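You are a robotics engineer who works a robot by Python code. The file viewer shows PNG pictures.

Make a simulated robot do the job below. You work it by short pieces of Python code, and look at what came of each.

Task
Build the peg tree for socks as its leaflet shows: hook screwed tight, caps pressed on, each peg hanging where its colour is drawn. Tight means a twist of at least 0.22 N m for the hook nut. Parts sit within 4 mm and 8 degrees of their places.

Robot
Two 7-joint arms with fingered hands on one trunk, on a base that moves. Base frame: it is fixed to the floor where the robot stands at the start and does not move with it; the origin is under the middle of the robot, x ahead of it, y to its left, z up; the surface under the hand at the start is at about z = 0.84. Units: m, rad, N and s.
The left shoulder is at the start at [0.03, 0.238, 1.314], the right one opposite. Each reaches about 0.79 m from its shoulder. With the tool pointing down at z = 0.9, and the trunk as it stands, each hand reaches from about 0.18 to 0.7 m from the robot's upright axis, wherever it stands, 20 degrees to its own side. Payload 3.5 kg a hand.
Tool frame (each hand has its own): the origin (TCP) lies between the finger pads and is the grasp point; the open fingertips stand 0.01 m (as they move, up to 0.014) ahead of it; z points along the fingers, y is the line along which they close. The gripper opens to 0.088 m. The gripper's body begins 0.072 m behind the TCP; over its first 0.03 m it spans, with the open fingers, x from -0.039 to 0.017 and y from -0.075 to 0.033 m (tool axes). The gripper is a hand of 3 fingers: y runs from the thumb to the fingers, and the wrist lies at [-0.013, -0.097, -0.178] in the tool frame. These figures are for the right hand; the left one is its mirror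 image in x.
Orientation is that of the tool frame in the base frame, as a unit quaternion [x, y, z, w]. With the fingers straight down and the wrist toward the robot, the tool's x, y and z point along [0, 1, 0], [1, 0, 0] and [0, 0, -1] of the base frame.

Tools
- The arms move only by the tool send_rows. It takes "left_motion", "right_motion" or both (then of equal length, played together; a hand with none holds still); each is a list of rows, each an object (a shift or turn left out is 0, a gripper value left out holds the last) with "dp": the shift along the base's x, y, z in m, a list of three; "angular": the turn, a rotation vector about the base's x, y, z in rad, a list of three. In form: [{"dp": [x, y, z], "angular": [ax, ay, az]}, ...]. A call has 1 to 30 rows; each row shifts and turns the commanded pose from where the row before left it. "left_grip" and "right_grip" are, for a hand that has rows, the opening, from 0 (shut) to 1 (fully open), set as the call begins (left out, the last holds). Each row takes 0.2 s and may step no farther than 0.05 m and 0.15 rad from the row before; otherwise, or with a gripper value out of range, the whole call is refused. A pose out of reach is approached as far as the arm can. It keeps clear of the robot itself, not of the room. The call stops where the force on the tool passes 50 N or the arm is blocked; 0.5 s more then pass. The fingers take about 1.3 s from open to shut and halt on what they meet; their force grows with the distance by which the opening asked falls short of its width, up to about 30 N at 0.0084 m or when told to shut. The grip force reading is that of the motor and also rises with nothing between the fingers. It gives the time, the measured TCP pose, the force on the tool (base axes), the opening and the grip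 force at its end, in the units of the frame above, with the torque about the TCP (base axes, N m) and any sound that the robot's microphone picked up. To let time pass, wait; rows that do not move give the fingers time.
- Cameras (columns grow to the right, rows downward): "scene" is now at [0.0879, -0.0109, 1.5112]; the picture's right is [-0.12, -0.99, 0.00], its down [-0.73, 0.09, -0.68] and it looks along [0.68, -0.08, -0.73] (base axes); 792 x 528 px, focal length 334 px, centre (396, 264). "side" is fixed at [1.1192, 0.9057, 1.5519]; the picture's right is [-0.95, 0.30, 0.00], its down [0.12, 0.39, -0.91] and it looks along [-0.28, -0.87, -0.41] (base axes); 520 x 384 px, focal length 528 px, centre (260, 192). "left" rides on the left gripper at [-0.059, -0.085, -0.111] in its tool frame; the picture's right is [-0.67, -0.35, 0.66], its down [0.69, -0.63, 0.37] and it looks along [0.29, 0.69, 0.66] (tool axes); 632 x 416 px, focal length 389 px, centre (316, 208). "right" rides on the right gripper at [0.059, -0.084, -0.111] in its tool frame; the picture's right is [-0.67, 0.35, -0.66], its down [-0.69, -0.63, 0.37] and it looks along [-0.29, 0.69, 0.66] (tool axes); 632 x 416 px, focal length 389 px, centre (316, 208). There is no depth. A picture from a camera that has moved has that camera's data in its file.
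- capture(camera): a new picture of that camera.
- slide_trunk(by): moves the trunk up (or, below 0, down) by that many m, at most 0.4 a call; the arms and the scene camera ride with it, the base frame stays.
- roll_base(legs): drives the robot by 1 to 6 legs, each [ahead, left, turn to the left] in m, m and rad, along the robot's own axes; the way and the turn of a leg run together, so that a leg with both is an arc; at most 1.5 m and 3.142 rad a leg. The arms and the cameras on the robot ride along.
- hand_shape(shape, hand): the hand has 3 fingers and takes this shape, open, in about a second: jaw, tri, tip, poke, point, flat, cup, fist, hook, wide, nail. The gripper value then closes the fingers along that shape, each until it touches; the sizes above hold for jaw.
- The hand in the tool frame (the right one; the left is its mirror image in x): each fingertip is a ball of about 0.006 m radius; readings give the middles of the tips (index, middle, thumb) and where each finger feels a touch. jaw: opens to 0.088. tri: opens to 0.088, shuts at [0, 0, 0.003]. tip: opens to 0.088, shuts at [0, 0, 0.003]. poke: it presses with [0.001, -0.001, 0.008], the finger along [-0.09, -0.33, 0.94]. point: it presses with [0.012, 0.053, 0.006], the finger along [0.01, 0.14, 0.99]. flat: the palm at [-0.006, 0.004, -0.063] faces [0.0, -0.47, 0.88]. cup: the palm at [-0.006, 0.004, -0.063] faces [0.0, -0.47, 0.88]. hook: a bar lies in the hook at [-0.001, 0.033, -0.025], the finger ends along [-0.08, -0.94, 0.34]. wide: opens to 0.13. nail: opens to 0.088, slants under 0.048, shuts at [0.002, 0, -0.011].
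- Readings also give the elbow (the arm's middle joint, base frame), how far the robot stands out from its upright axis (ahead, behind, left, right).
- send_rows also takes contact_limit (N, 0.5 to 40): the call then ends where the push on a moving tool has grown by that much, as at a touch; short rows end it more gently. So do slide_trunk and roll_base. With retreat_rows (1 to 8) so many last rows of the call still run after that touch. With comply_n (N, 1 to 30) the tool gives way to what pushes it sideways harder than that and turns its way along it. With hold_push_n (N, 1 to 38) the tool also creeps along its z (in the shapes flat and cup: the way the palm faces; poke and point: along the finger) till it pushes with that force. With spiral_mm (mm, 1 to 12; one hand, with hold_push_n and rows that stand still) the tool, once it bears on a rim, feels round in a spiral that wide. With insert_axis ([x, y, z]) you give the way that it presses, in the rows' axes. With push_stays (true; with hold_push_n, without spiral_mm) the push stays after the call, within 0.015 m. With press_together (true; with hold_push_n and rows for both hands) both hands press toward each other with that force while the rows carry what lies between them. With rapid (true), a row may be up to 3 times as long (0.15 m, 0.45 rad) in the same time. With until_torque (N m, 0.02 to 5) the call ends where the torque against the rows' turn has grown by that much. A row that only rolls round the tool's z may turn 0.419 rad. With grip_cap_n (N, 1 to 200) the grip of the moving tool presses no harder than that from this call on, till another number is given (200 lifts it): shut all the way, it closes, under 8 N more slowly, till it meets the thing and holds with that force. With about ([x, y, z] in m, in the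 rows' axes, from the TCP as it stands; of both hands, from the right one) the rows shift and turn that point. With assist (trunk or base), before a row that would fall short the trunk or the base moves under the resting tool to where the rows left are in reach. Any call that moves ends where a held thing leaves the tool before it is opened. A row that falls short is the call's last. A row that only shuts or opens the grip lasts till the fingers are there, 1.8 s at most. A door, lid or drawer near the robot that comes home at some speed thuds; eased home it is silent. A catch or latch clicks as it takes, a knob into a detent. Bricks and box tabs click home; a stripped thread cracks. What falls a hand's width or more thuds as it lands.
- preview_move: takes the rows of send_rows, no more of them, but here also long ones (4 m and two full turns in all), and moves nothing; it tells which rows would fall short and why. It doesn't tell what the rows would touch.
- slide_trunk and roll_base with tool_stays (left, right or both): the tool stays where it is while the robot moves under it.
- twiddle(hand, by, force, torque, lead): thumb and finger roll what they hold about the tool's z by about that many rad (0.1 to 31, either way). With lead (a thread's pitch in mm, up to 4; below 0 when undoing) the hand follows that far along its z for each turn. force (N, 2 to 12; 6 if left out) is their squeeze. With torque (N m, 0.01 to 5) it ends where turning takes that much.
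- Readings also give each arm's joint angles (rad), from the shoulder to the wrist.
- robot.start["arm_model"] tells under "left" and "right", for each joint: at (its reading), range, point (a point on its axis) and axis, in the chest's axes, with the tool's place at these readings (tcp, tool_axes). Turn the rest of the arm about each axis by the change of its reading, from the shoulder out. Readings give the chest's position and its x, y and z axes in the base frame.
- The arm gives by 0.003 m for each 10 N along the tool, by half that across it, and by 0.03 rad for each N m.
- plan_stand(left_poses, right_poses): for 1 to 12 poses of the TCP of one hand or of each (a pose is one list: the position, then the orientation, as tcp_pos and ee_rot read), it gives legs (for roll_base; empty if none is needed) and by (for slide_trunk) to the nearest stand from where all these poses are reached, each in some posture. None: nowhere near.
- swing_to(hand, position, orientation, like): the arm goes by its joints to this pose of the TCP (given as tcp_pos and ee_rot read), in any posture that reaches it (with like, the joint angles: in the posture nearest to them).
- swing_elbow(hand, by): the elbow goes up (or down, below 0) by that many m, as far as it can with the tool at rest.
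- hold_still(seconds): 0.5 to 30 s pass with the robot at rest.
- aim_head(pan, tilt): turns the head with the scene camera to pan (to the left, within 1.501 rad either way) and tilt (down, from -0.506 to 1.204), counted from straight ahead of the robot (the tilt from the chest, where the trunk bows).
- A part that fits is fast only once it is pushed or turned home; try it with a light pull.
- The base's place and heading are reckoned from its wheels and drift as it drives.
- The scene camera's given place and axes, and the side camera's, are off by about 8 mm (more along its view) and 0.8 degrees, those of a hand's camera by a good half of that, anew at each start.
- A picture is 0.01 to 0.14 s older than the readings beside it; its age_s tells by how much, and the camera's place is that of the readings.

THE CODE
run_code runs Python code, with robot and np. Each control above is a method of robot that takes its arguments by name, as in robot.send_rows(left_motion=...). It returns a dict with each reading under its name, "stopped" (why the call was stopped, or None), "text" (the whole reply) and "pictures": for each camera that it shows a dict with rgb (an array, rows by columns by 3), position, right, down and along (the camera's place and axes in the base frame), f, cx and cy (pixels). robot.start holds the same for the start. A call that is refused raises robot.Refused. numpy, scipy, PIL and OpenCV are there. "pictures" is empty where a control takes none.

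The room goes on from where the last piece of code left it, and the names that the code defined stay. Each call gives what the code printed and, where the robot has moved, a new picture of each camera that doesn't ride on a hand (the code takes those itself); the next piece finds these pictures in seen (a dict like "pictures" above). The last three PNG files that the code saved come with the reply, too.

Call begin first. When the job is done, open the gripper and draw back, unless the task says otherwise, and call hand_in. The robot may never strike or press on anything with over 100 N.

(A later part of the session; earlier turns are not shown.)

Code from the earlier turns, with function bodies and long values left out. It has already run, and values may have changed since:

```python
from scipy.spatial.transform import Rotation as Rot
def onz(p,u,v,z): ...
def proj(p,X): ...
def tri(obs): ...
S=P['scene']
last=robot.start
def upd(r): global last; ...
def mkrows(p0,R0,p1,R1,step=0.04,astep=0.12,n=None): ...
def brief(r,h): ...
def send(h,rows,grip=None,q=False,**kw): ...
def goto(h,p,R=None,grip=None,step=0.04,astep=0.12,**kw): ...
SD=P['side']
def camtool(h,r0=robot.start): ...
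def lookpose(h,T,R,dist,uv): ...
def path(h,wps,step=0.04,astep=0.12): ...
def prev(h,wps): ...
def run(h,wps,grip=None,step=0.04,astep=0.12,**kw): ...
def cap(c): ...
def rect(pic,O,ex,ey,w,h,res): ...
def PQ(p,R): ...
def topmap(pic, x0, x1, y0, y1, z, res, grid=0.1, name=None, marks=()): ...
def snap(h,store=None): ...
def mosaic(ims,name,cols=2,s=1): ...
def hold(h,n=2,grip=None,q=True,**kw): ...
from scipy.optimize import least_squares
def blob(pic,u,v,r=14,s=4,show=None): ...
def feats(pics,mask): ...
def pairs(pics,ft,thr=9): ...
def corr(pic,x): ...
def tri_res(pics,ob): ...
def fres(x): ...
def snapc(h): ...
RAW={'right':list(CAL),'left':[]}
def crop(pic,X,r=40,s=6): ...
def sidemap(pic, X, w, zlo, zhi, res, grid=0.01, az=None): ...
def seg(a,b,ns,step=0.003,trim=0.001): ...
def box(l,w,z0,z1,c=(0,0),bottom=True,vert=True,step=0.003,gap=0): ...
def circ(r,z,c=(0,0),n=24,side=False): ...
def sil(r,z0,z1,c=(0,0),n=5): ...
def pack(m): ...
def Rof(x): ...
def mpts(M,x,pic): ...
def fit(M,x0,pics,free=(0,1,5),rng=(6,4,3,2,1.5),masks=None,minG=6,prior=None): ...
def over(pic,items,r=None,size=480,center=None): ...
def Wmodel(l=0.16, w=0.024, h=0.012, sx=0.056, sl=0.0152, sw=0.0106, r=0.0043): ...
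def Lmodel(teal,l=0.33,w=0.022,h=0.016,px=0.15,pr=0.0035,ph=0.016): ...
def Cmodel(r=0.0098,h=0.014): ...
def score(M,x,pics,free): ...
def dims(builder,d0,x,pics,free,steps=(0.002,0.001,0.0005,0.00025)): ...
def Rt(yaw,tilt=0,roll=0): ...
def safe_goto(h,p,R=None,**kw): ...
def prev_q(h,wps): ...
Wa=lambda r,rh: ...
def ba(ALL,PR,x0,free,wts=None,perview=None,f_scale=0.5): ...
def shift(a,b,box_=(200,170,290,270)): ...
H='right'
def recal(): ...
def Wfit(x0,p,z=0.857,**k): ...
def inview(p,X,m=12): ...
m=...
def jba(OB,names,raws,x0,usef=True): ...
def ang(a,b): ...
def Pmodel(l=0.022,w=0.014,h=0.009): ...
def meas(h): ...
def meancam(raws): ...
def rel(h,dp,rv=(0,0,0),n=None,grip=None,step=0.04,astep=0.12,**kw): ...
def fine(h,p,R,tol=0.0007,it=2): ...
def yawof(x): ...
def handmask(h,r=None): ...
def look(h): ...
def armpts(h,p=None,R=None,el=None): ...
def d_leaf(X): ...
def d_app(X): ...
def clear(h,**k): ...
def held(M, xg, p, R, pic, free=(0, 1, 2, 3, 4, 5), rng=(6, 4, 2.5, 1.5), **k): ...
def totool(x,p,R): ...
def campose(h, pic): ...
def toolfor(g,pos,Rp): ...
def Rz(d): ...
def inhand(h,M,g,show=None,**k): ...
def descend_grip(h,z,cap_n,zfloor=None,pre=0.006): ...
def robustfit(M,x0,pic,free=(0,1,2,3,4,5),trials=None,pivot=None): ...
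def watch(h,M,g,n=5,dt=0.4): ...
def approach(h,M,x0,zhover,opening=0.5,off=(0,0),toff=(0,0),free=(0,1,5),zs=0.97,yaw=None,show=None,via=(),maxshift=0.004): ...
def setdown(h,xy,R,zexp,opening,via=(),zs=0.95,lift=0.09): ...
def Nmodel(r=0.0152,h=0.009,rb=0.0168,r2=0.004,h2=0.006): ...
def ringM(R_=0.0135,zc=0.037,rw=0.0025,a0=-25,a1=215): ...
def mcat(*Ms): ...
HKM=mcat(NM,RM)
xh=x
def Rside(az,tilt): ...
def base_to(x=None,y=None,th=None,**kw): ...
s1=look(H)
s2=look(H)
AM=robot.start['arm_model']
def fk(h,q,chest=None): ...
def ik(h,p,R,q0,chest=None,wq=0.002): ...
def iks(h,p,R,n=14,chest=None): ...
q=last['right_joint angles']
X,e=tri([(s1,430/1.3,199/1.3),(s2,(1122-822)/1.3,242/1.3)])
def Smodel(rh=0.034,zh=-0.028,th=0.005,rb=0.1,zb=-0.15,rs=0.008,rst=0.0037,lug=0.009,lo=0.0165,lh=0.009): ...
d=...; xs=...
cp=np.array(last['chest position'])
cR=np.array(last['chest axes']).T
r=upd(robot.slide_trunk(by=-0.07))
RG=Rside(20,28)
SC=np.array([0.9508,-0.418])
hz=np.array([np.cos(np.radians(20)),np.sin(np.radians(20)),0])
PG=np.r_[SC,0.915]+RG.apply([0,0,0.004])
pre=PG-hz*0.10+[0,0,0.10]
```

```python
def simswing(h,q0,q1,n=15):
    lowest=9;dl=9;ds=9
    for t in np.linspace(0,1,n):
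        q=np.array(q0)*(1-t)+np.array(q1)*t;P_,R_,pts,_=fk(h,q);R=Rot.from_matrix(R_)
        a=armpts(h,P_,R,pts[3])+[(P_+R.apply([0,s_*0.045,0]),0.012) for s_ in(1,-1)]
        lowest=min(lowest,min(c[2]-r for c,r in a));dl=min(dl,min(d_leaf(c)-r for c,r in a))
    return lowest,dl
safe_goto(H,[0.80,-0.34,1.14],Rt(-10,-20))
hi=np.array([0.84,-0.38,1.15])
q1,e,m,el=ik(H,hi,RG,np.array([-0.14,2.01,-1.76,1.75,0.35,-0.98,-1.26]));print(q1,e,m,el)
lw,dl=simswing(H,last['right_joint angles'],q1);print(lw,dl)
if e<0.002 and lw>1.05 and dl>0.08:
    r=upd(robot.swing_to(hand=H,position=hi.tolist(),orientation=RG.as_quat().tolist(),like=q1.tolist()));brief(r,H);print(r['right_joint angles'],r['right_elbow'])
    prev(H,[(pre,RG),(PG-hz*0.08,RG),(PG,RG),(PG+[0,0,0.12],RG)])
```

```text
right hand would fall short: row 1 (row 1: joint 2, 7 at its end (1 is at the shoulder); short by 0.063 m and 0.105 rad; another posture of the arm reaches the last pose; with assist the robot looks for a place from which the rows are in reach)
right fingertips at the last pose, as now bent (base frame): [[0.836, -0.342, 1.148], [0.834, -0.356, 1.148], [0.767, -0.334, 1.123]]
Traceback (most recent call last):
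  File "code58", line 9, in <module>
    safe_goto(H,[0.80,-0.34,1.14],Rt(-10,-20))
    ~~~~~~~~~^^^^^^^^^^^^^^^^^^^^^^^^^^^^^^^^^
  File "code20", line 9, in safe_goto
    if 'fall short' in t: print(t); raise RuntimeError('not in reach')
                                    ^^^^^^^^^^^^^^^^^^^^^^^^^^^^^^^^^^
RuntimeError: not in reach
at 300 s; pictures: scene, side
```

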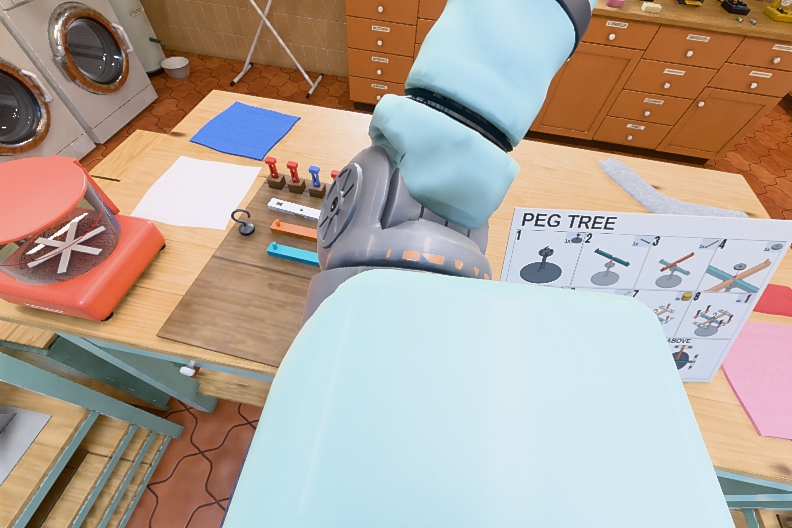

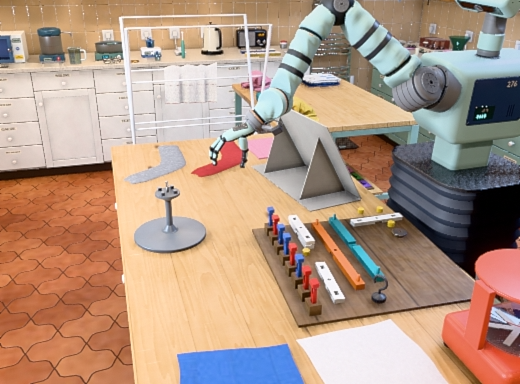

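```python
r=upd(robot.slide_trunk(by=0.07));print(r['right_tcp_pos'],r['right_joint angles'])
def simpts(h,q0,q1,n=15):
    out=[]
    for t in np.linspace(0,1,n):
        q=np.array(q0)*(1-t)+np.array(q1)*t;P_,R_,pts,_=fk(h,q);R=Rot.from_matrix(R_)
        out+=armpts(h,P_,R,pts[3])+[(P_+R.apply([0,s_*0.045,0]),0.012) for s_ in(1,-1)]
    return out
hi=np.array([0.84,-0.38,1.15])
q1,e,m,el=ik(H,hi,RG,np.array([-0.14,2.01,-1.76,1.75,0.35,-0.98,-1.26]));print(q1,e,m,el)
a=simpts(H,last['right_joint angles'],q1);lw=min(c[2]-r for c,r in a);dl=min(d_leaf(c)-r for c,r in a);print(lw,dl)
if e<0.002 and lw>1.04 and dl>0.08:
    r=upd(robot.swing_to(hand=H,position=hi.tolist(),orientation=RG.as_quat().tolist(),like=q1.tolist()));brief(r,H);print(r['right_joint angles'],r['right_elbow'])
    r=upd(robot.slide_trunk(by=-0.07));print(r['right_tcp_pos'],r['right_joint angles'])
    prev(H,[(pre,RG),(PG-hz*0.08,RG),(PG,RG),(PG+[0,0,0.12],RG)])
```

```text
[0.7898, -0.3818, 1.12] [0.665, 2.562, -2.028, 1.944, 0.684, -0.482, 2.463]
[-0.1524  2.3078 -1.5363  1.985   0.6033 -0.9782 -1.5969] 2.981091971022855e-05 0.25778500556289297 [ 0.5366 -0.3064  1.4819]
1.1002784317680985 0.16425534375777173
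right pos [ 0.84   -0.3788  1.1491] rpy [ 62.1  -0.1 -69.9] F [-0.5, 0.3, 0.6] T [-0.03, -0.01, 0.05] w 0.0619 gf 0.1 stop None
[-0.215, 2.307, -1.504, 1.981, 0.581, -0.962, -1.557] [0.5348, -0.2977, 1.4813]
[0.84, -0.379, 1.0809] [-0.534, 2.32, -1.325, 1.974, 0.476, -0.901, -1.316]
every row is in reach
right fingertips at the last pose, as now bent (base frame): [[0.971, -0.45, 1.035], [0.965, -0.453, 1.023], [0.944, -0.382, 1.031]]
at 307 s; pictures: scene, side
```

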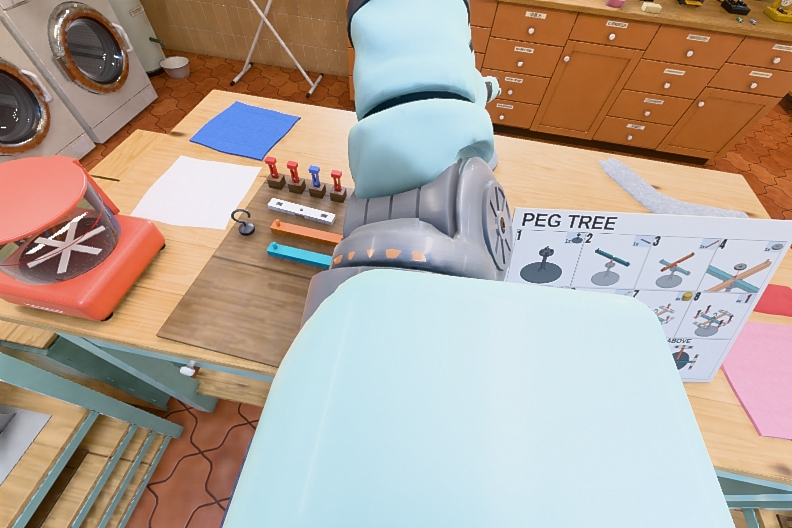

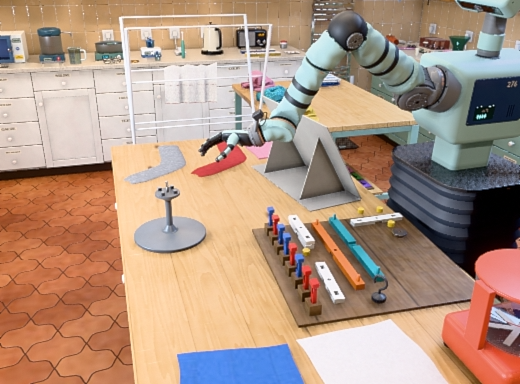

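```python
SM=Smodel(rh=0.0335,zh=-0.028,th=0.005,rb=0.099,zb=-0.152,rs=0.0085,rst=0.0037)
goto(H,PG-hz*0.075+[0,0,0.08],RG,grip=0.7);print(clear(H))
s3=look(H); x,q=fit(SM,xs,[s3],free=(0,1));print(x,q)
goto(H,PG-hz*0.065,RG,step=0.015,contact_limit=5);print(clear(H))
s4=look(H); x2,q=fit(SM,xs,[s4],free=(0,1));print(x2,q)
mosaic([s3,s4,sidemap(s4,xs[:3],0.12,0.83,1.01,0.00043),over(s4,[(SM,x2)],size=416)],'a.png',2,1.2)
```

```text
right pos [ 0.8863 -0.4437  0.9906] rpy [ 61.9  -0.1 -70.2] F [-0.8, -0.5, 0.2] T [-0.03, -0.02, 0.04] w 0.0619 gf 0.1 stop None
leaf 0.143 app 0.542 elbow [0.5823, -0.3149, 1.3105]
[ 0.9532 -0.4182  1.0002  0.      0.      0.    ] (98, 0.44)
right pos [ 0.8919 -0.4394  0.9144] rpy [ 61.9  -0.1 -69.7] F [0.4, 0.0, -0.1] T [0.0, 0.01, -0.02] w 0.0619 gf 0.0 stop None
leaf 0.124 app 0.548 elbow [0.5933, -0.3457, 1.2463]
[ 0.9502 -0.4172  1.0002  0.      0.      0.    ] (77, 0.26)
at 313 s; pictures: scene, side, a.png
```

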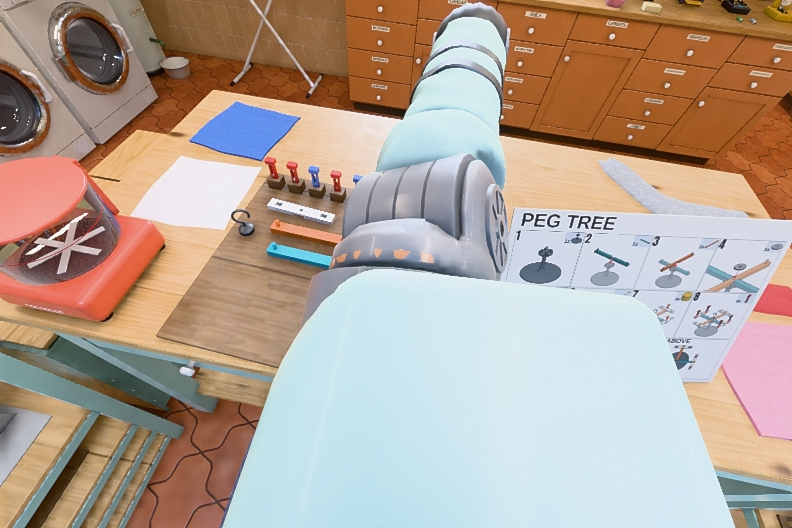

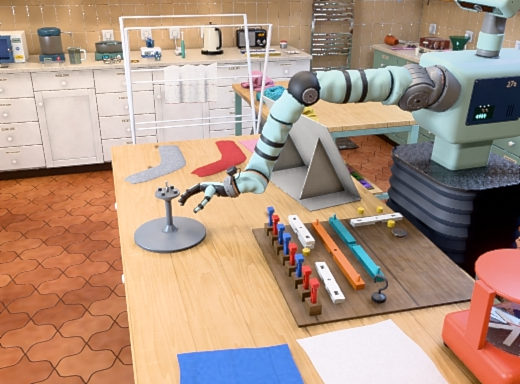

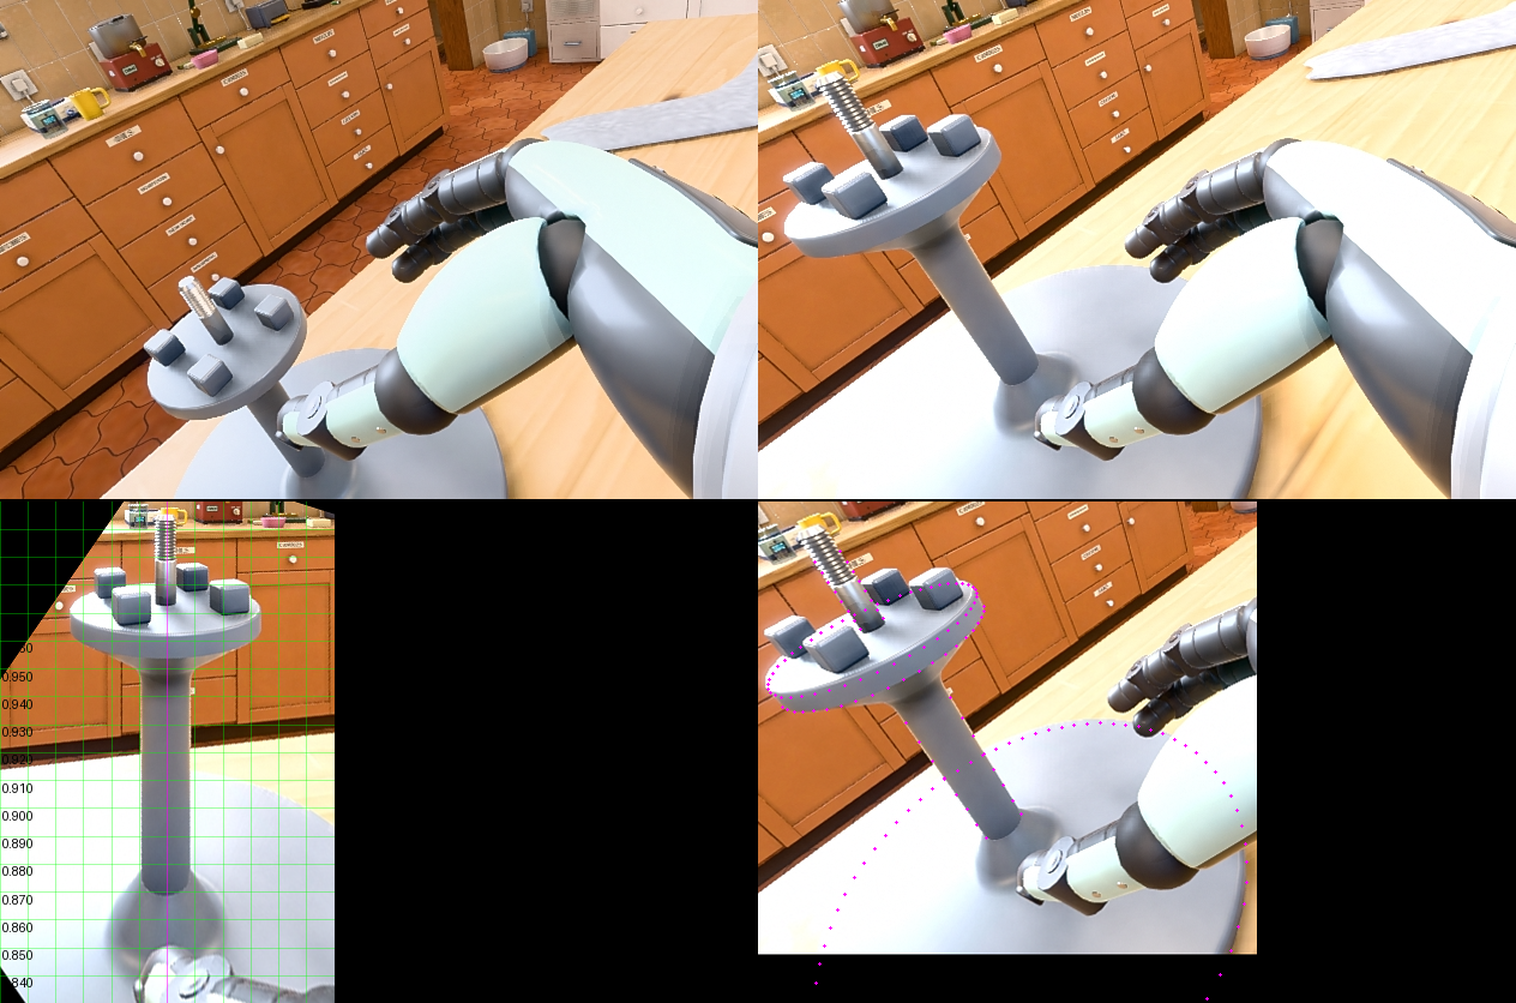

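```python
SC=np.array([0.9508,-0.4176]);PG=np.r_[SC,0.917]+hz*0.005
r=goto(H,PG,RG,step=0.005,contact_limit=4)
fine(H,PG,RG)
r=hold(H,1,0.0,q=False,grip_cap_n=30);print(r.get('right_touch'),r['right_fingertips'])
s5=look(H)
for k in range(4):
    r=rel(H,[0,0,0.003],n=2,q=True); r=hold(H,3,q=False)
    if r['right_force'][2]<-22: break
s6=look(H)
mosaic([s5,s6],'a.png',2,1.2)
```

```text
right pos [ 0.9552 -0.4151  0.9165] rpy [ 62.1   0.3 -70. ] F [0.6, 0.0, -0.7] T [-0.04, 0.01, 0.0] w 0.0619 gf 0.1 stop None
right pos [ 0.9574 -0.4154  0.9159] rpy [ 61.8  -0.2 -70. ] F [6.5, 0.3, -0.2] T [-0.01, 0.01, 0.0] w 0.0081 gf 29.9 stop None
[[0.0049, 0.0088, -0.0026], [-0.0091, 0.0097, 0.0002], [0.0, -0.007, -0.0031]] [[0.0048, 0.0071, 0.0029], [-0.0082, 0.0134, 0.0027], [0.001, -0.009, 0.001]]
right pos [ 0.958  -0.4154  0.9157] rpy [ 61.8  -0.1 -70.1] F [4.9, 1.5, -6.4] T [0.0, 0.05, 0.01] w 0.0077 gf 30.2 stop None
right pos [ 0.9577 -0.4163  0.9174] rpy [ 61.7   0.1 -70. ] F [6.2, 0.6, -10.8] T [0.01, 0.0, -0.02] w 0.0076 gf 29.6 stop None
right pos [ 0.9585 -0.4154  0.9189] rpy [ 61.6   0.1 -70.2] F [6.3, -1.0, -15.3] T [0.04, -0.05, -0.01] w 0.0075 gf 30.1 stop None
right pos [ 0.9582 -0.4147  0.9196] rpy [ 61.5   0.4 -70.2] F [4.6, 2.3, -20.1] T [0.22, -0.02, -0.03] w 0.0073 gf 30.0 stop None
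at 325 s; pictures: scene, side, a.png
```

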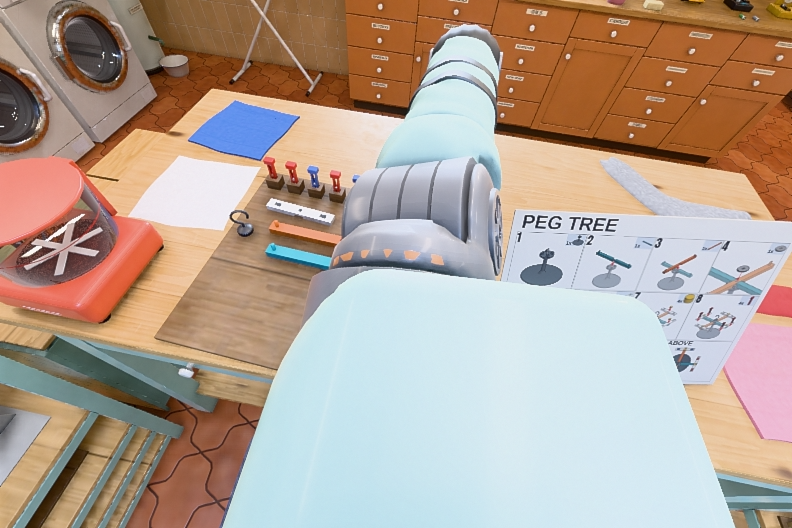

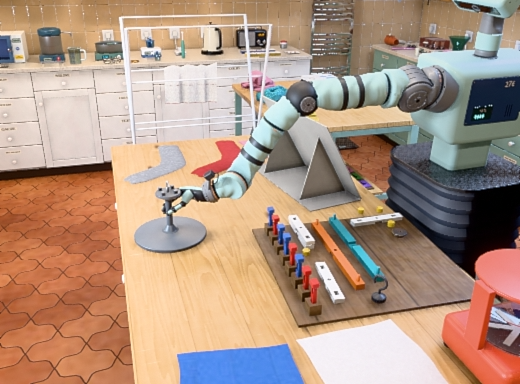

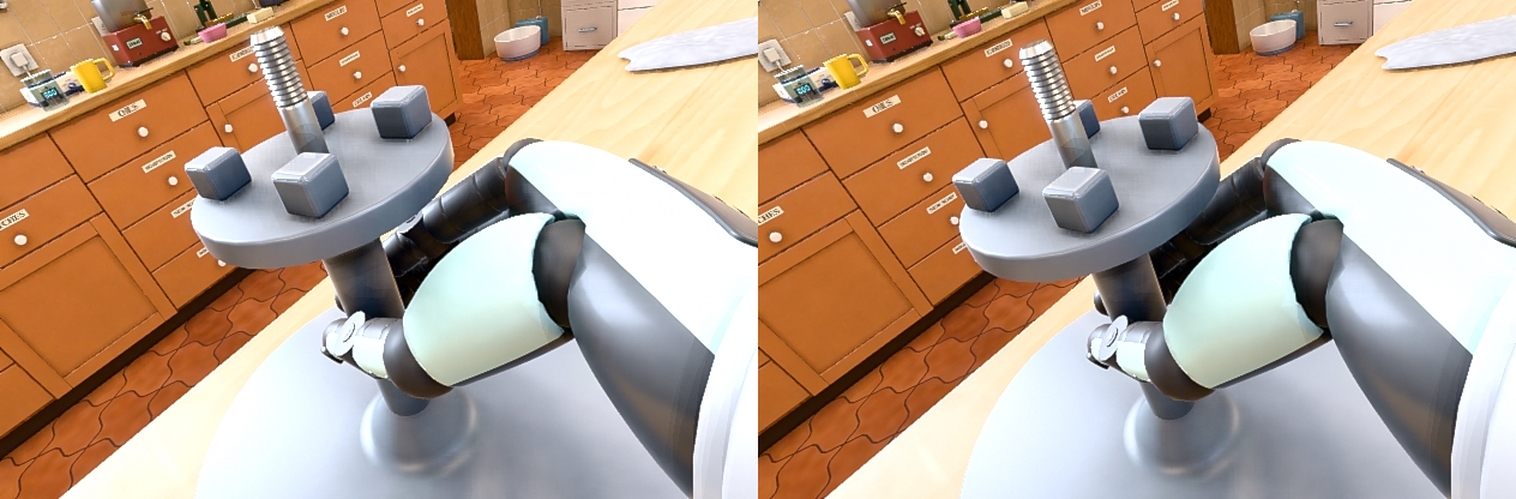

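```python
def ecc_shift(a,b,box_):
    return shift(a,b,box_)
sd0=cap('side')
print('side shift so far',shift(SD,sd0,(130,222,210,258)))
for k in range(4):
    r=rel(H,[0,0.002,0],n=2,q=True); r=hold(H,3,q=False)
    sd=cap('side'); print('   side shift',shift(sd0,sd,(130,222,210,258)))
    if abs(r['right_force'][1])>10: break
s7=look(H); mosaic([s6,s7],'a.png',2,1.2)
```

```text
side shift so far [ 0.6181 -0.1596]
right pos [ 0.9583 -0.4144  0.9197] rpy [ 61.6   0.4 -70.2] F [3.4, -0.2, -19.3] T [0.16, -0.01, -0.04] w 0.0074 gf 29.7 stop None
   side shift [-0.0092 -0.0167]
right pos [ 0.9575 -0.4137  0.9188] rpy [ 61.4   0.5 -70.1] F [3.7, -3.8, -20.0] T [0.17, -0.03, -0.01] w 0.0074 gf 29.6 stop None
   side shift [0.18   0.1233]
right pos [ 0.9582 -0.4126  0.9187] rpy [ 61.7   0.5 -70.1] F [2.4, -3.4, -19.7] T [0.23, -0.01, 0.03] w 0.0076 gf 30.3 stop None
   side shift [0.5842 0.2614]
right pos [ 0.9583 -0.4094  0.92  ] rpy [ 61.8   0.5 -70.2] F [3.2, -4.0, -18.1] T [0.27, -0.05, 0.01] w 0.008 gf 29.7 stop None
   side shift [0.8735 0.4709]
at 331 s; pictures: scene, side, a.png
```

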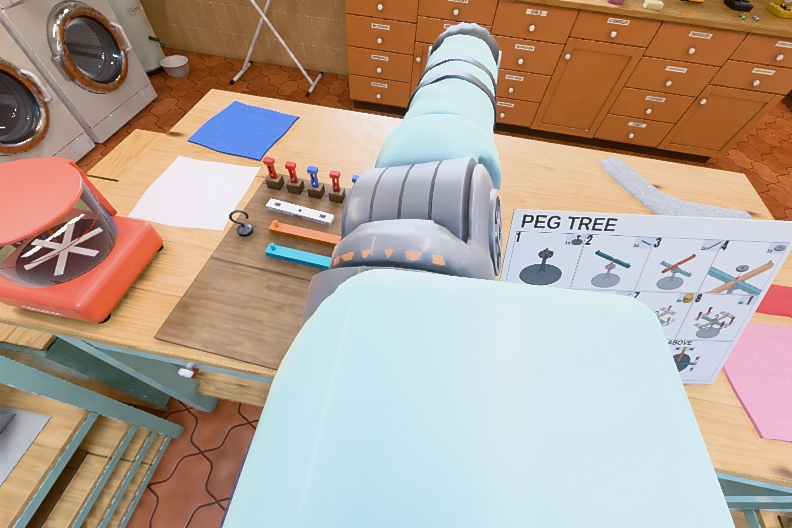

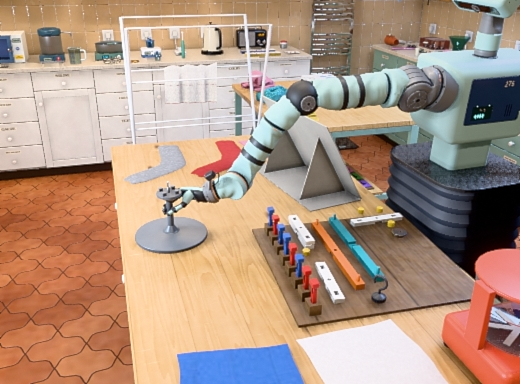

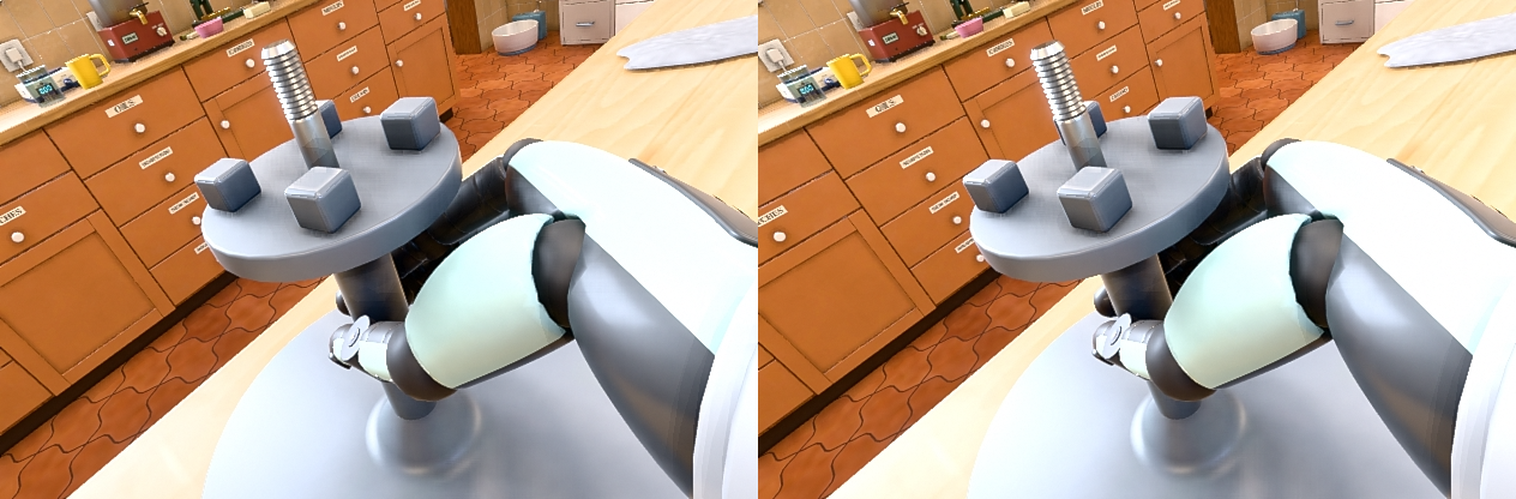

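```python
for k in range(7):
    r=rel(H,[0,0,0.003],n=2,q=True); r=hold(H,3,q=False)
    if r['right_force'][2]<-33: break
    if k>1 and r['right_tcp_pos'][2]>0.931: break
s8=look(H); print(r.get('right_touch'),r['right_fingertips'])
r=upd(robot.hold_still(seconds=6));brief(r,H)
s9=look(H); print(r.get('right_touch'),r['right_fingertips'])
print('slip px',shift(s8,s9,(150,20,380,230)))
mosaic([s8,s9],'a.png',2,1.2)
```

```text
right pos [ 0.9574 -0.4083  0.9197] rpy [ 61.5   0.6 -70.1] F [3.0, -2.7, -22.2] T [0.31, -0.08, 0.02] w 0.0075 gf 29.9 stop None
right pos [ 0.9599 -0.4066  0.9261] rpy [ 62.3   0.4 -70.1] F [0.4, -0.5, -25.4] T [0.45, -0.34, -0.05] w 0.0078 gf 30.3 stop None
right pos [ 0.9598 -0.4081  0.9301] rpy [ 62.8   0.2 -70.2] F [0.9, -0.7, -27.7] T [0.34, -0.51, -0.03] w 0.0052 gf 30.2 stop None
right pos [ 0.9538 -0.4085  0.9409] rpy [ 62.  -0. -70.] F [-1.9, -0.5, -28.2] T [0.35, -0.47, 0.02] w 0.0051 gf 29.9 stop None
[[0.0047, 0.0101, -0.0181], None, [-0.0059, -0.0042, -0.0094]] [[0.0045, 0.0008, 0.0014], [-0.0107, 0.0044, 0.0002], [-0.0054, -0.0028, -0.0008]]
right pos [ 0.955  -0.409   0.9406] rpy [ 62.  -0. -70.] F [0.2, 0.0, -28.2] T [0.34, -0.56, 0.01] w 0.0051 gf 30.3 stop None
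[[0.0049, 0.0106, -0.0184], None, [-0.0057, -0.0037, -0.0105]] [[0.0045, 0.0008, 0.0014], [-0.0107, 0.0044, 0.0002], [-0.0054, -0.0028, -0.0008]]
slip px [-0.1669  0.0988]
at 345 s; pictures: scene, side, a.png
```

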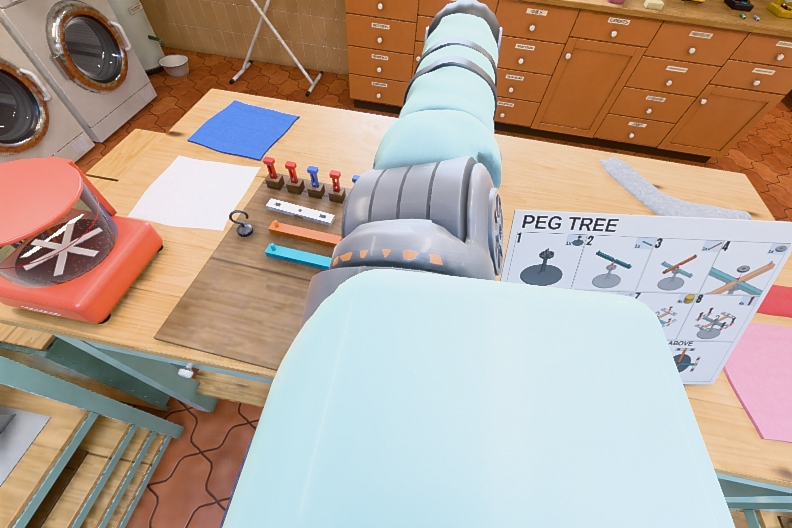

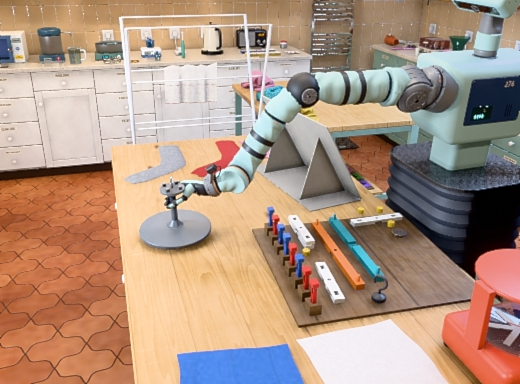

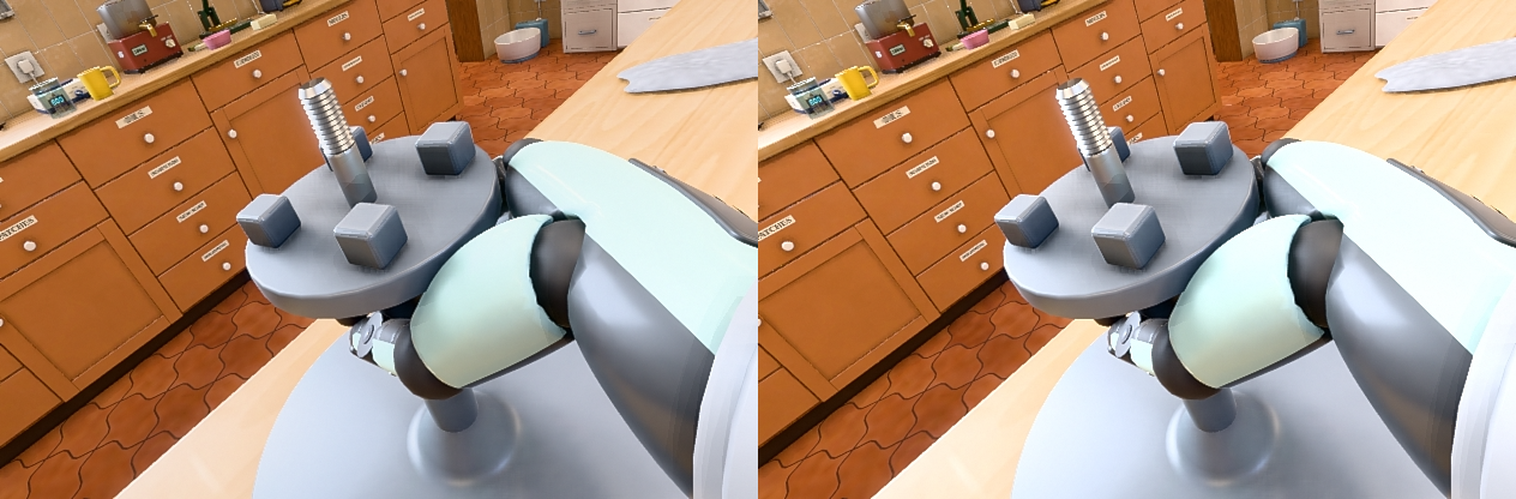

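```python
def Smodel2(rh=0.0335,zh=-0.030,th=0.008,rb=0.099,zb=-0.156,rs=0.0085,rst=0.0036,lug=0.01,lo=0.0168,lh=0.008,base=True):
    m=circ(rh,zh,n=48)+circ(rh,zh-th,n=48,side=True)+sil(rst,zh+0.002,zh+0.014,n=6)+circ(0.0026,0,n=8)
    if base: m+=circ(rb,zb,n=70)+sil(rs,-0.127,-0.07,n=8)
    for a in(1,-1):
        for b in(1,-1): m+=box(lug,lug,zh,zh+lh,c=(a*lo,b*lo),step=0.002)
    return pack(m)
x0=np.r_[0.9508,-0.4176,1.004,0,0,np.radians(5)]
d,x_,sc=dims(Smodel2,dict(rh=0.0335,zh=-0.030,th=0.008,zb=-0.156,lug=0.01,lo=0.0168,lh=0.008,rst=0.0036),x0,[s2,s3,s4],(0,1,5),steps=(0.001,0.0003));print(d,x_)
SD2=d;SM=Smodel2(**d);SH=Smodel2(base=False,**d)
# head in the held picture: from the lug tops
lugs=np.array([[a*d['lo'],b*d['lo'],d['zh']+d['lh']] for a,b in((-1,1),(1,1),(-1,-1))]+[[0,0,0],[0,0,d['zh']]])
uv=np.array([(368,216),(265,203),(446,132),(313,83),(362,197)])/1.2
so=least_squares(lambda x:(proj(s9,Rof(x).apply(lugs)+x[:3])-uv).ravel(),np.r_[0.94,-0.41,1.015,0,0,0.1]);print(so.x,so.fun.round(1))
xh_,q=fit(SM,so.x,[s9],free=range(6),rng=(6,4,2.5,1.5),masks=[None]);print(xh_,np.degrees(xh_[3:]),q)
gS=totool(xh_,*campose(H,s9))
print('foot centre',xh_[:3]+Rof(xh_).apply([0,0,-0.163]))
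mosaic([over(s4,[(SM,x_)],size=500,r=130,center=x_[:3]-[0,0,0.03]),over(s9,[(SM,xh_)],size=500,r=160,center=xh_[:3]-[0,0,0.04])],'a.png',2)
```

```text
{'rh': 0.0335, 'zh': -0.03, 'th': 0.0067, 'zb': -0.156, 'lug': 0.01, 'lo': 0.0171, 'lh': 0.0093, 'rst': 0.0036} [ 0.9512 -0.4179  1.004   0.      0.      0.0803]
[ 0.9415 -0.4112  1.0165 -0.0622  0.0236  0.1083] [-1.4 -0.  -3.5  0.2 -1.1 -2.9  3.5  2.3  2.4  0.2]
[ 0.9418 -0.4107  1.0157 -0.0658  0.0204  0.1239] [-3.7678  1.1674  7.0978] (240, 0.41)
foot centre [ 0.9398 -0.4217  0.8531]
at 345 s; pictures: a.png
```

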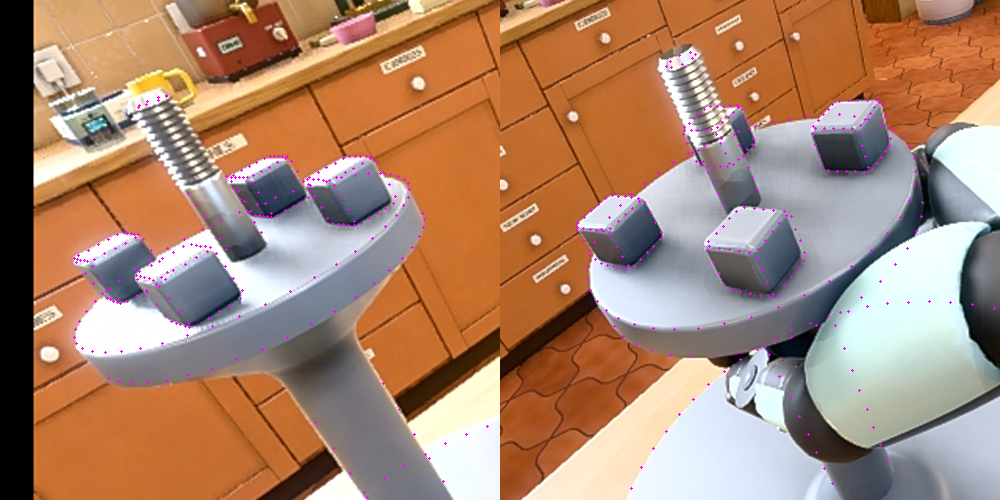

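```python
r=upd(robot.aim_head(pan=1.45,tilt=0.75)); brief(r,H)
pv_=cap('scene')
topmap(pv_,-1.8,0.0,-1.4,0.8,0.0,0.003,grid=0.2,name='a.png')
print(last['left_elbow'],last['left_tcp_pos'])
```

```text
right pos [ 0.955  -0.409   0.9406] rpy [ 62.  -0. -70.] F [0.2, -0.2, -28.2] T [0.39, -0.56, -0.02] w 0.0051 gf 29.5 stop None
[-0.4637, -0.1779, 1.3005] [-0.1944, 0.0655, 1.1329]
at 347 s; pictures: scene, side, a.png
```

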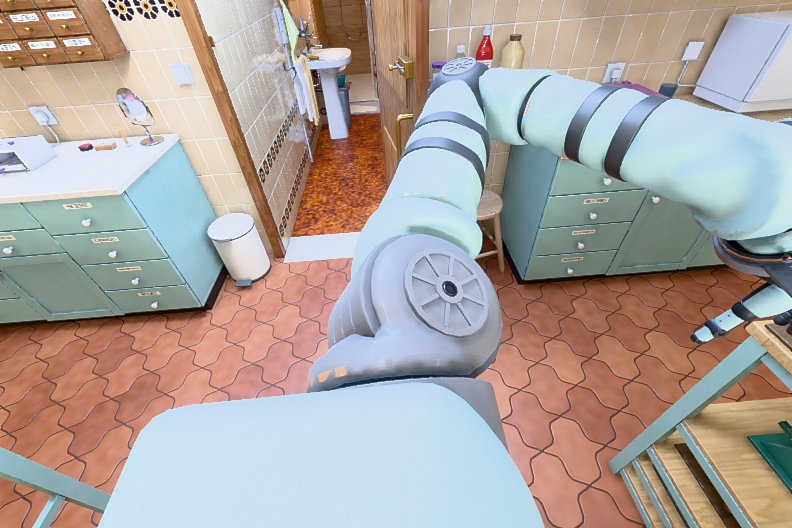

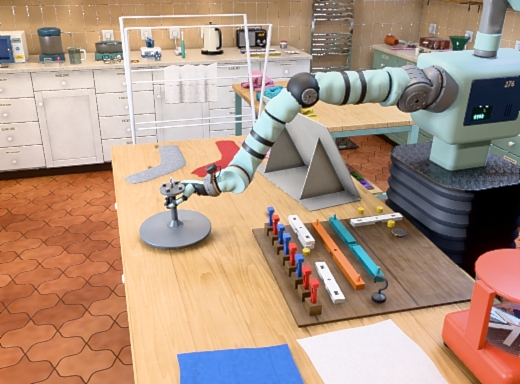

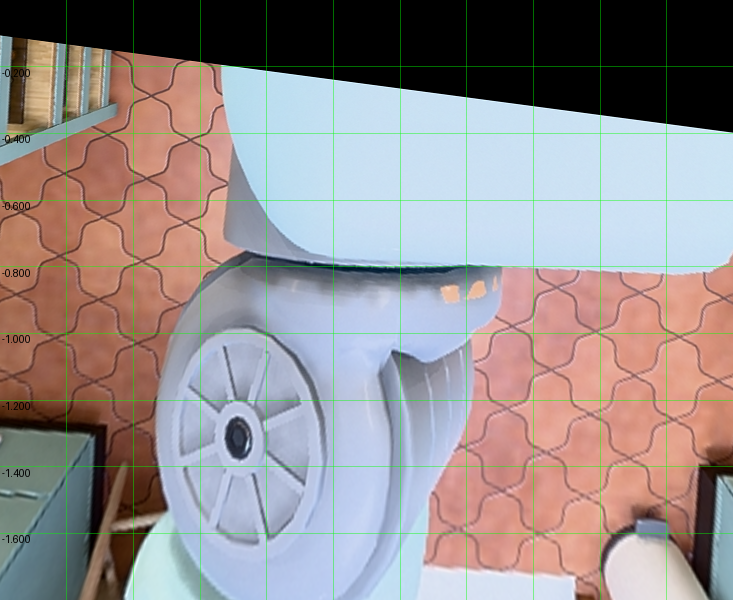

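```python
upd(robot.aim_head(pan=-1.0,tilt=0.8))
wps=[([0.95,-0.405,0.955],RG),([0.87,-0.16,0.96],Rside(45,28)),([0.87,-0.16,1.05],Rside(45,28)),([0.76,-0.04,1.05],Rside(58,28))]
t=prev(H,wps)
def standchk(show=None):
    global gS
    pic=look(H);cp=campose(H,pic);x,q=held(SH,gS,*cp,pic,masks=[None],rng=(10,6,4,2.5,1.5));gS=totool(x,*cp)
    print('stand top',x[:3],np.degrees(x[3:]).round(1),q,'in tool',gS[0],'foot',x[:3]+Rof(x).apply([0,0,-0.163]),last['right_force'],last['right_grip_width'])
    if show is not None: show.append(over(pic,[(SH,x)],size=416))
    return x
sh=[]
if 'fall short' not in t:
    run(H,wps[:2],step=0.012,astep=0.03);print(clear(H),last['right_joint angles'])
    standchk(sh); mosaic(sh,'a.png',1)
```

```text
every row is in reach
right fingertips at the last pose, as now bent (base frame): [[0.763, -0.037, 1.054], [0.762, -0.046, 1.042], [0.756, -0.041, 1.046]]
right pos [ 0.8715 -0.1587  0.9573] rpy [ 61.9   0.3 -45. ] F [0.0, 0.0, -28.3] T [0.59, -0.41, 0.04] w 0.0052 gf 29.8 stop None
leaf 0.196 app 0.418 elbow [0.5871, -0.299, 1.2937] [-0.143, 1.869, -1.059, 1.614, 0.461, -1.108, -1.934]
stand top [ 0.861  -0.1664  1.0327] [-3.5  3.1 31.7] (204, 0.32) in tool [ 0.0584 -0.002  -0.0469] foot [ 0.8586 -0.1794  0.8703] [-0.1, 0.2, -28.1] 0.0052
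at 356 s; pictures: scene, side, a.png
```

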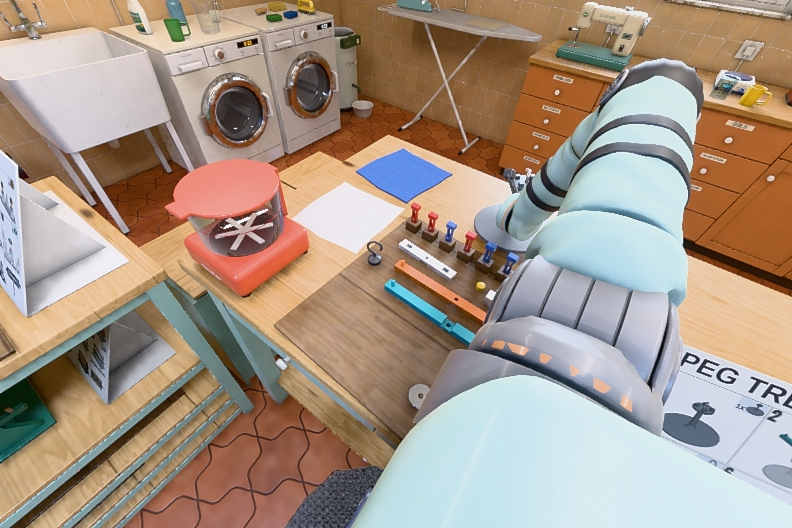

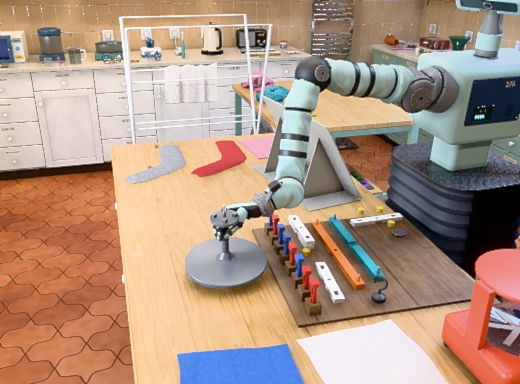

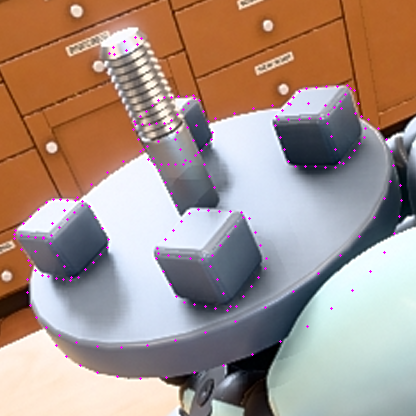

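```python
run(H,[([0.87,-0.16,1.055],Rside(45,28))],step=0.012,astep=0.03)
x=standchk()
assert (x[:3]+Rof(x).apply([0,0,-0.163]))[2]>0.955
run(H,[([0.77,-0.045,1.055],Rside(58,28))],step=0.012,astep=0.03);print(clear(H),last['right_joint angles'])
x=standchk()
assert (x[:3]+Rof(x).apply([0,0,-0.163]))[2]>0.955
bx,by,bt=last['robot x, y, heading']
base_to(bx-0.345,by,contact_limit=None) if False else base_to(bx-0.345,by)
sh=[];x=standchk(sh);mosaic([RAW[H][-1],sh[0]],'a.png',2)
```

```text
right pos [ 0.8692 -0.162   1.0612] rpy [ 61.9  -0.4 -44.8] F [-1.2, -0.1, -28.6] T [0.61, -0.34, -0.02] w 0.0052 gf 29.9 stop None
stand top [ 0.8581 -0.1671  1.1336] [-4.4  3.3 31.5] (206, 0.32) in tool [ 0.0583 -0.002  -0.0463] foot [ 0.8568 -0.1827  0.9714] [-0.6, 0.7, -27.8] 0.0052
right pos [ 0.7701 -0.0439  1.0541] rpy [ 61.8   0.2 -32.3] F [0.3, 0.4, -28.4] T [0.8, -0.3, 0.04] w 0.0053 gf 30.2 stop None
leaf 0.252 app 0.322 elbow [0.5549, -0.2746, 1.3783] [-0.113, 2.168, -0.843, 2.009, 0.609, -1.23, -2.053]
stand top [ 0.7628 -0.0545  1.1264] [-5.2  4.9 44.5] (222, 0.4) in tool [ 0.0581 -0.0023 -0.0444] foot [ 0.7632 -0.0748  0.9646] [-0.1, 0.1, -28.8] 0.0053
base [-0.2904, -0.3308, 1.566] None [-0.5409, 0.0702, 1.1323] [0.4239, -0.0448, 1.0543]
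stand top [ 0.418  -0.053   1.1256] [-5.   5.4 44.8] (205, 0.43) in tool [ 0.0581 -0.0024 -0.0441] foot [ 0.4172 -0.0738  0.9639] [-0.6, -0.7, -28.1] 0.0052
at 367 s; pictures: scene, side, a.png
```

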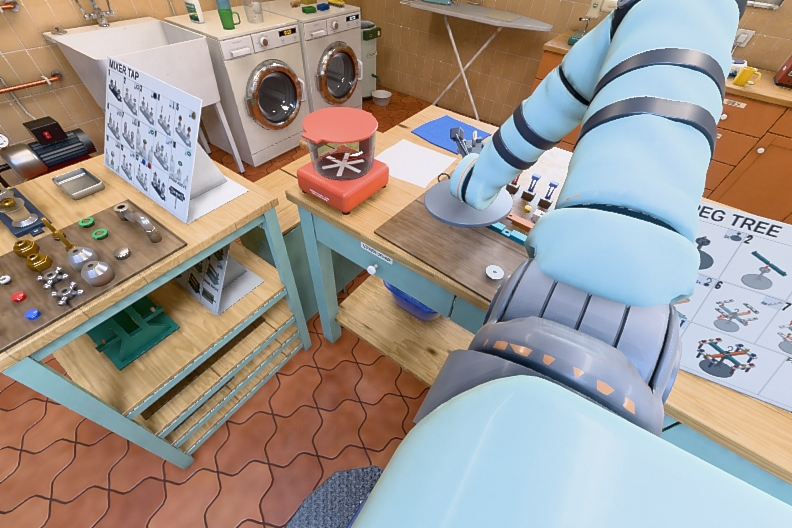

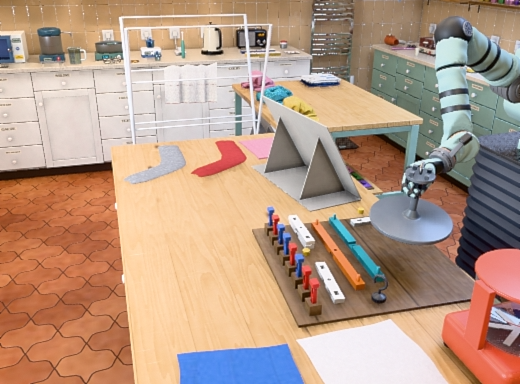

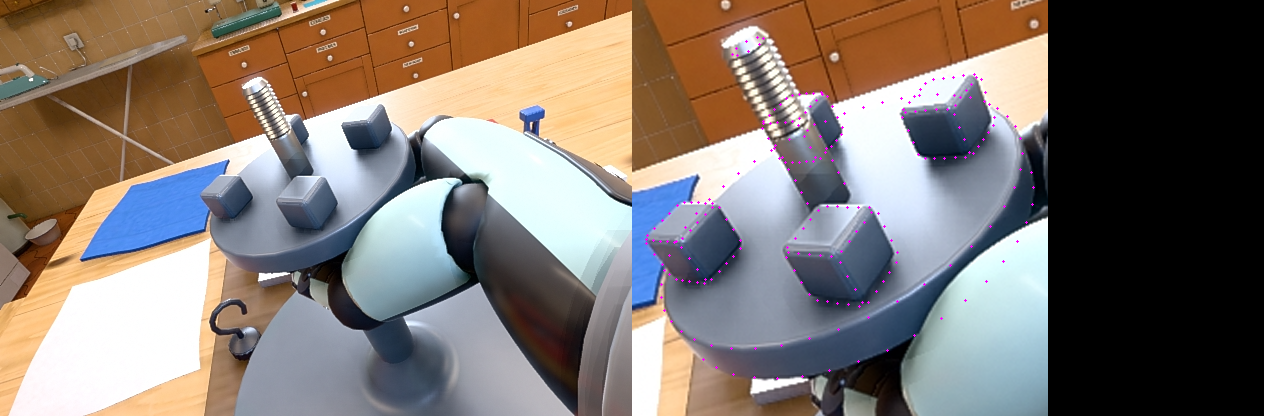

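```python
pic=look(H);cp=campose(H,pic)
g0=totool(xh_,*campose(H,s9));print(g0[0])
x,q=held(SM,g0,*cp,pic,masks=[None],rng=(6,4,2.5,1.5));print(x,np.degrees(x[3:]),q,'foot',x[:3]+Rof(x).apply([0,0,-0.163]));gS=totool(x,*cp)
hk=onz(pic,244,338,0.8613);print('hook now',hk)
xk_,q=fit(HKM,np.r_[hk,0,0,xh[5]],[pic],free=(0,1),masks=[None]);print(xk_,q,xk_[:2]-xh[:2])
sc_=cap('scene');print('washer',onz(sc_,494.5,271,0.8595), 'board corner',onz(sc_,375.5,228.5,0.848),'orig',onz(S,313,427,0.848),onz(S,471,380.5,0.8595))
sd=cap('side');xsd,q=fit(SM,x,[sd],free=(0,1),rng=(8,6,4,2));print('side',xsd,q)
print('side hook',fit(HKM,xh,[sd],free=(0,1),rng=(6,4,2)))
mosaic([over(pic,[(SM,x),(HKM,xk_)],size=500),over(sd,[(SM,xsd)],size=500)],'a.png',2)
```

```text
[ 0.0591 -0.0021 -0.0483]
[ 0.4173 -0.0542  1.128  -0.0731  0.0151  0.7772] [-4.1908  0.8653 44.5305] (162, 0.33) foot [ 0.4239 -0.0644  0.9655]
hook now [0.5713 0.0542 0.8613]
[ 0.5672  0.0538  0.8613  0.      0.     -1.0554] (88, 0.28) [ 0.003  -0.0111]
washer [ 0.354  -0.2064  0.8595] board corner [0.3241 0.1085 0.848 ] orig [0.3065 0.1171 0.848 ] [ 0.3535 -0.197   0.8595]
side [ 0.4079 -0.073   1.128  -0.0731  0.0151  0.7772] (270, 0.61)
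side hook (array([ 0.5626,  0.0631,  0.8613,  0.    ,  0.    , -1.0554]), (82, 0.23))
at 367 s; pictures: scene, side, a.png
```

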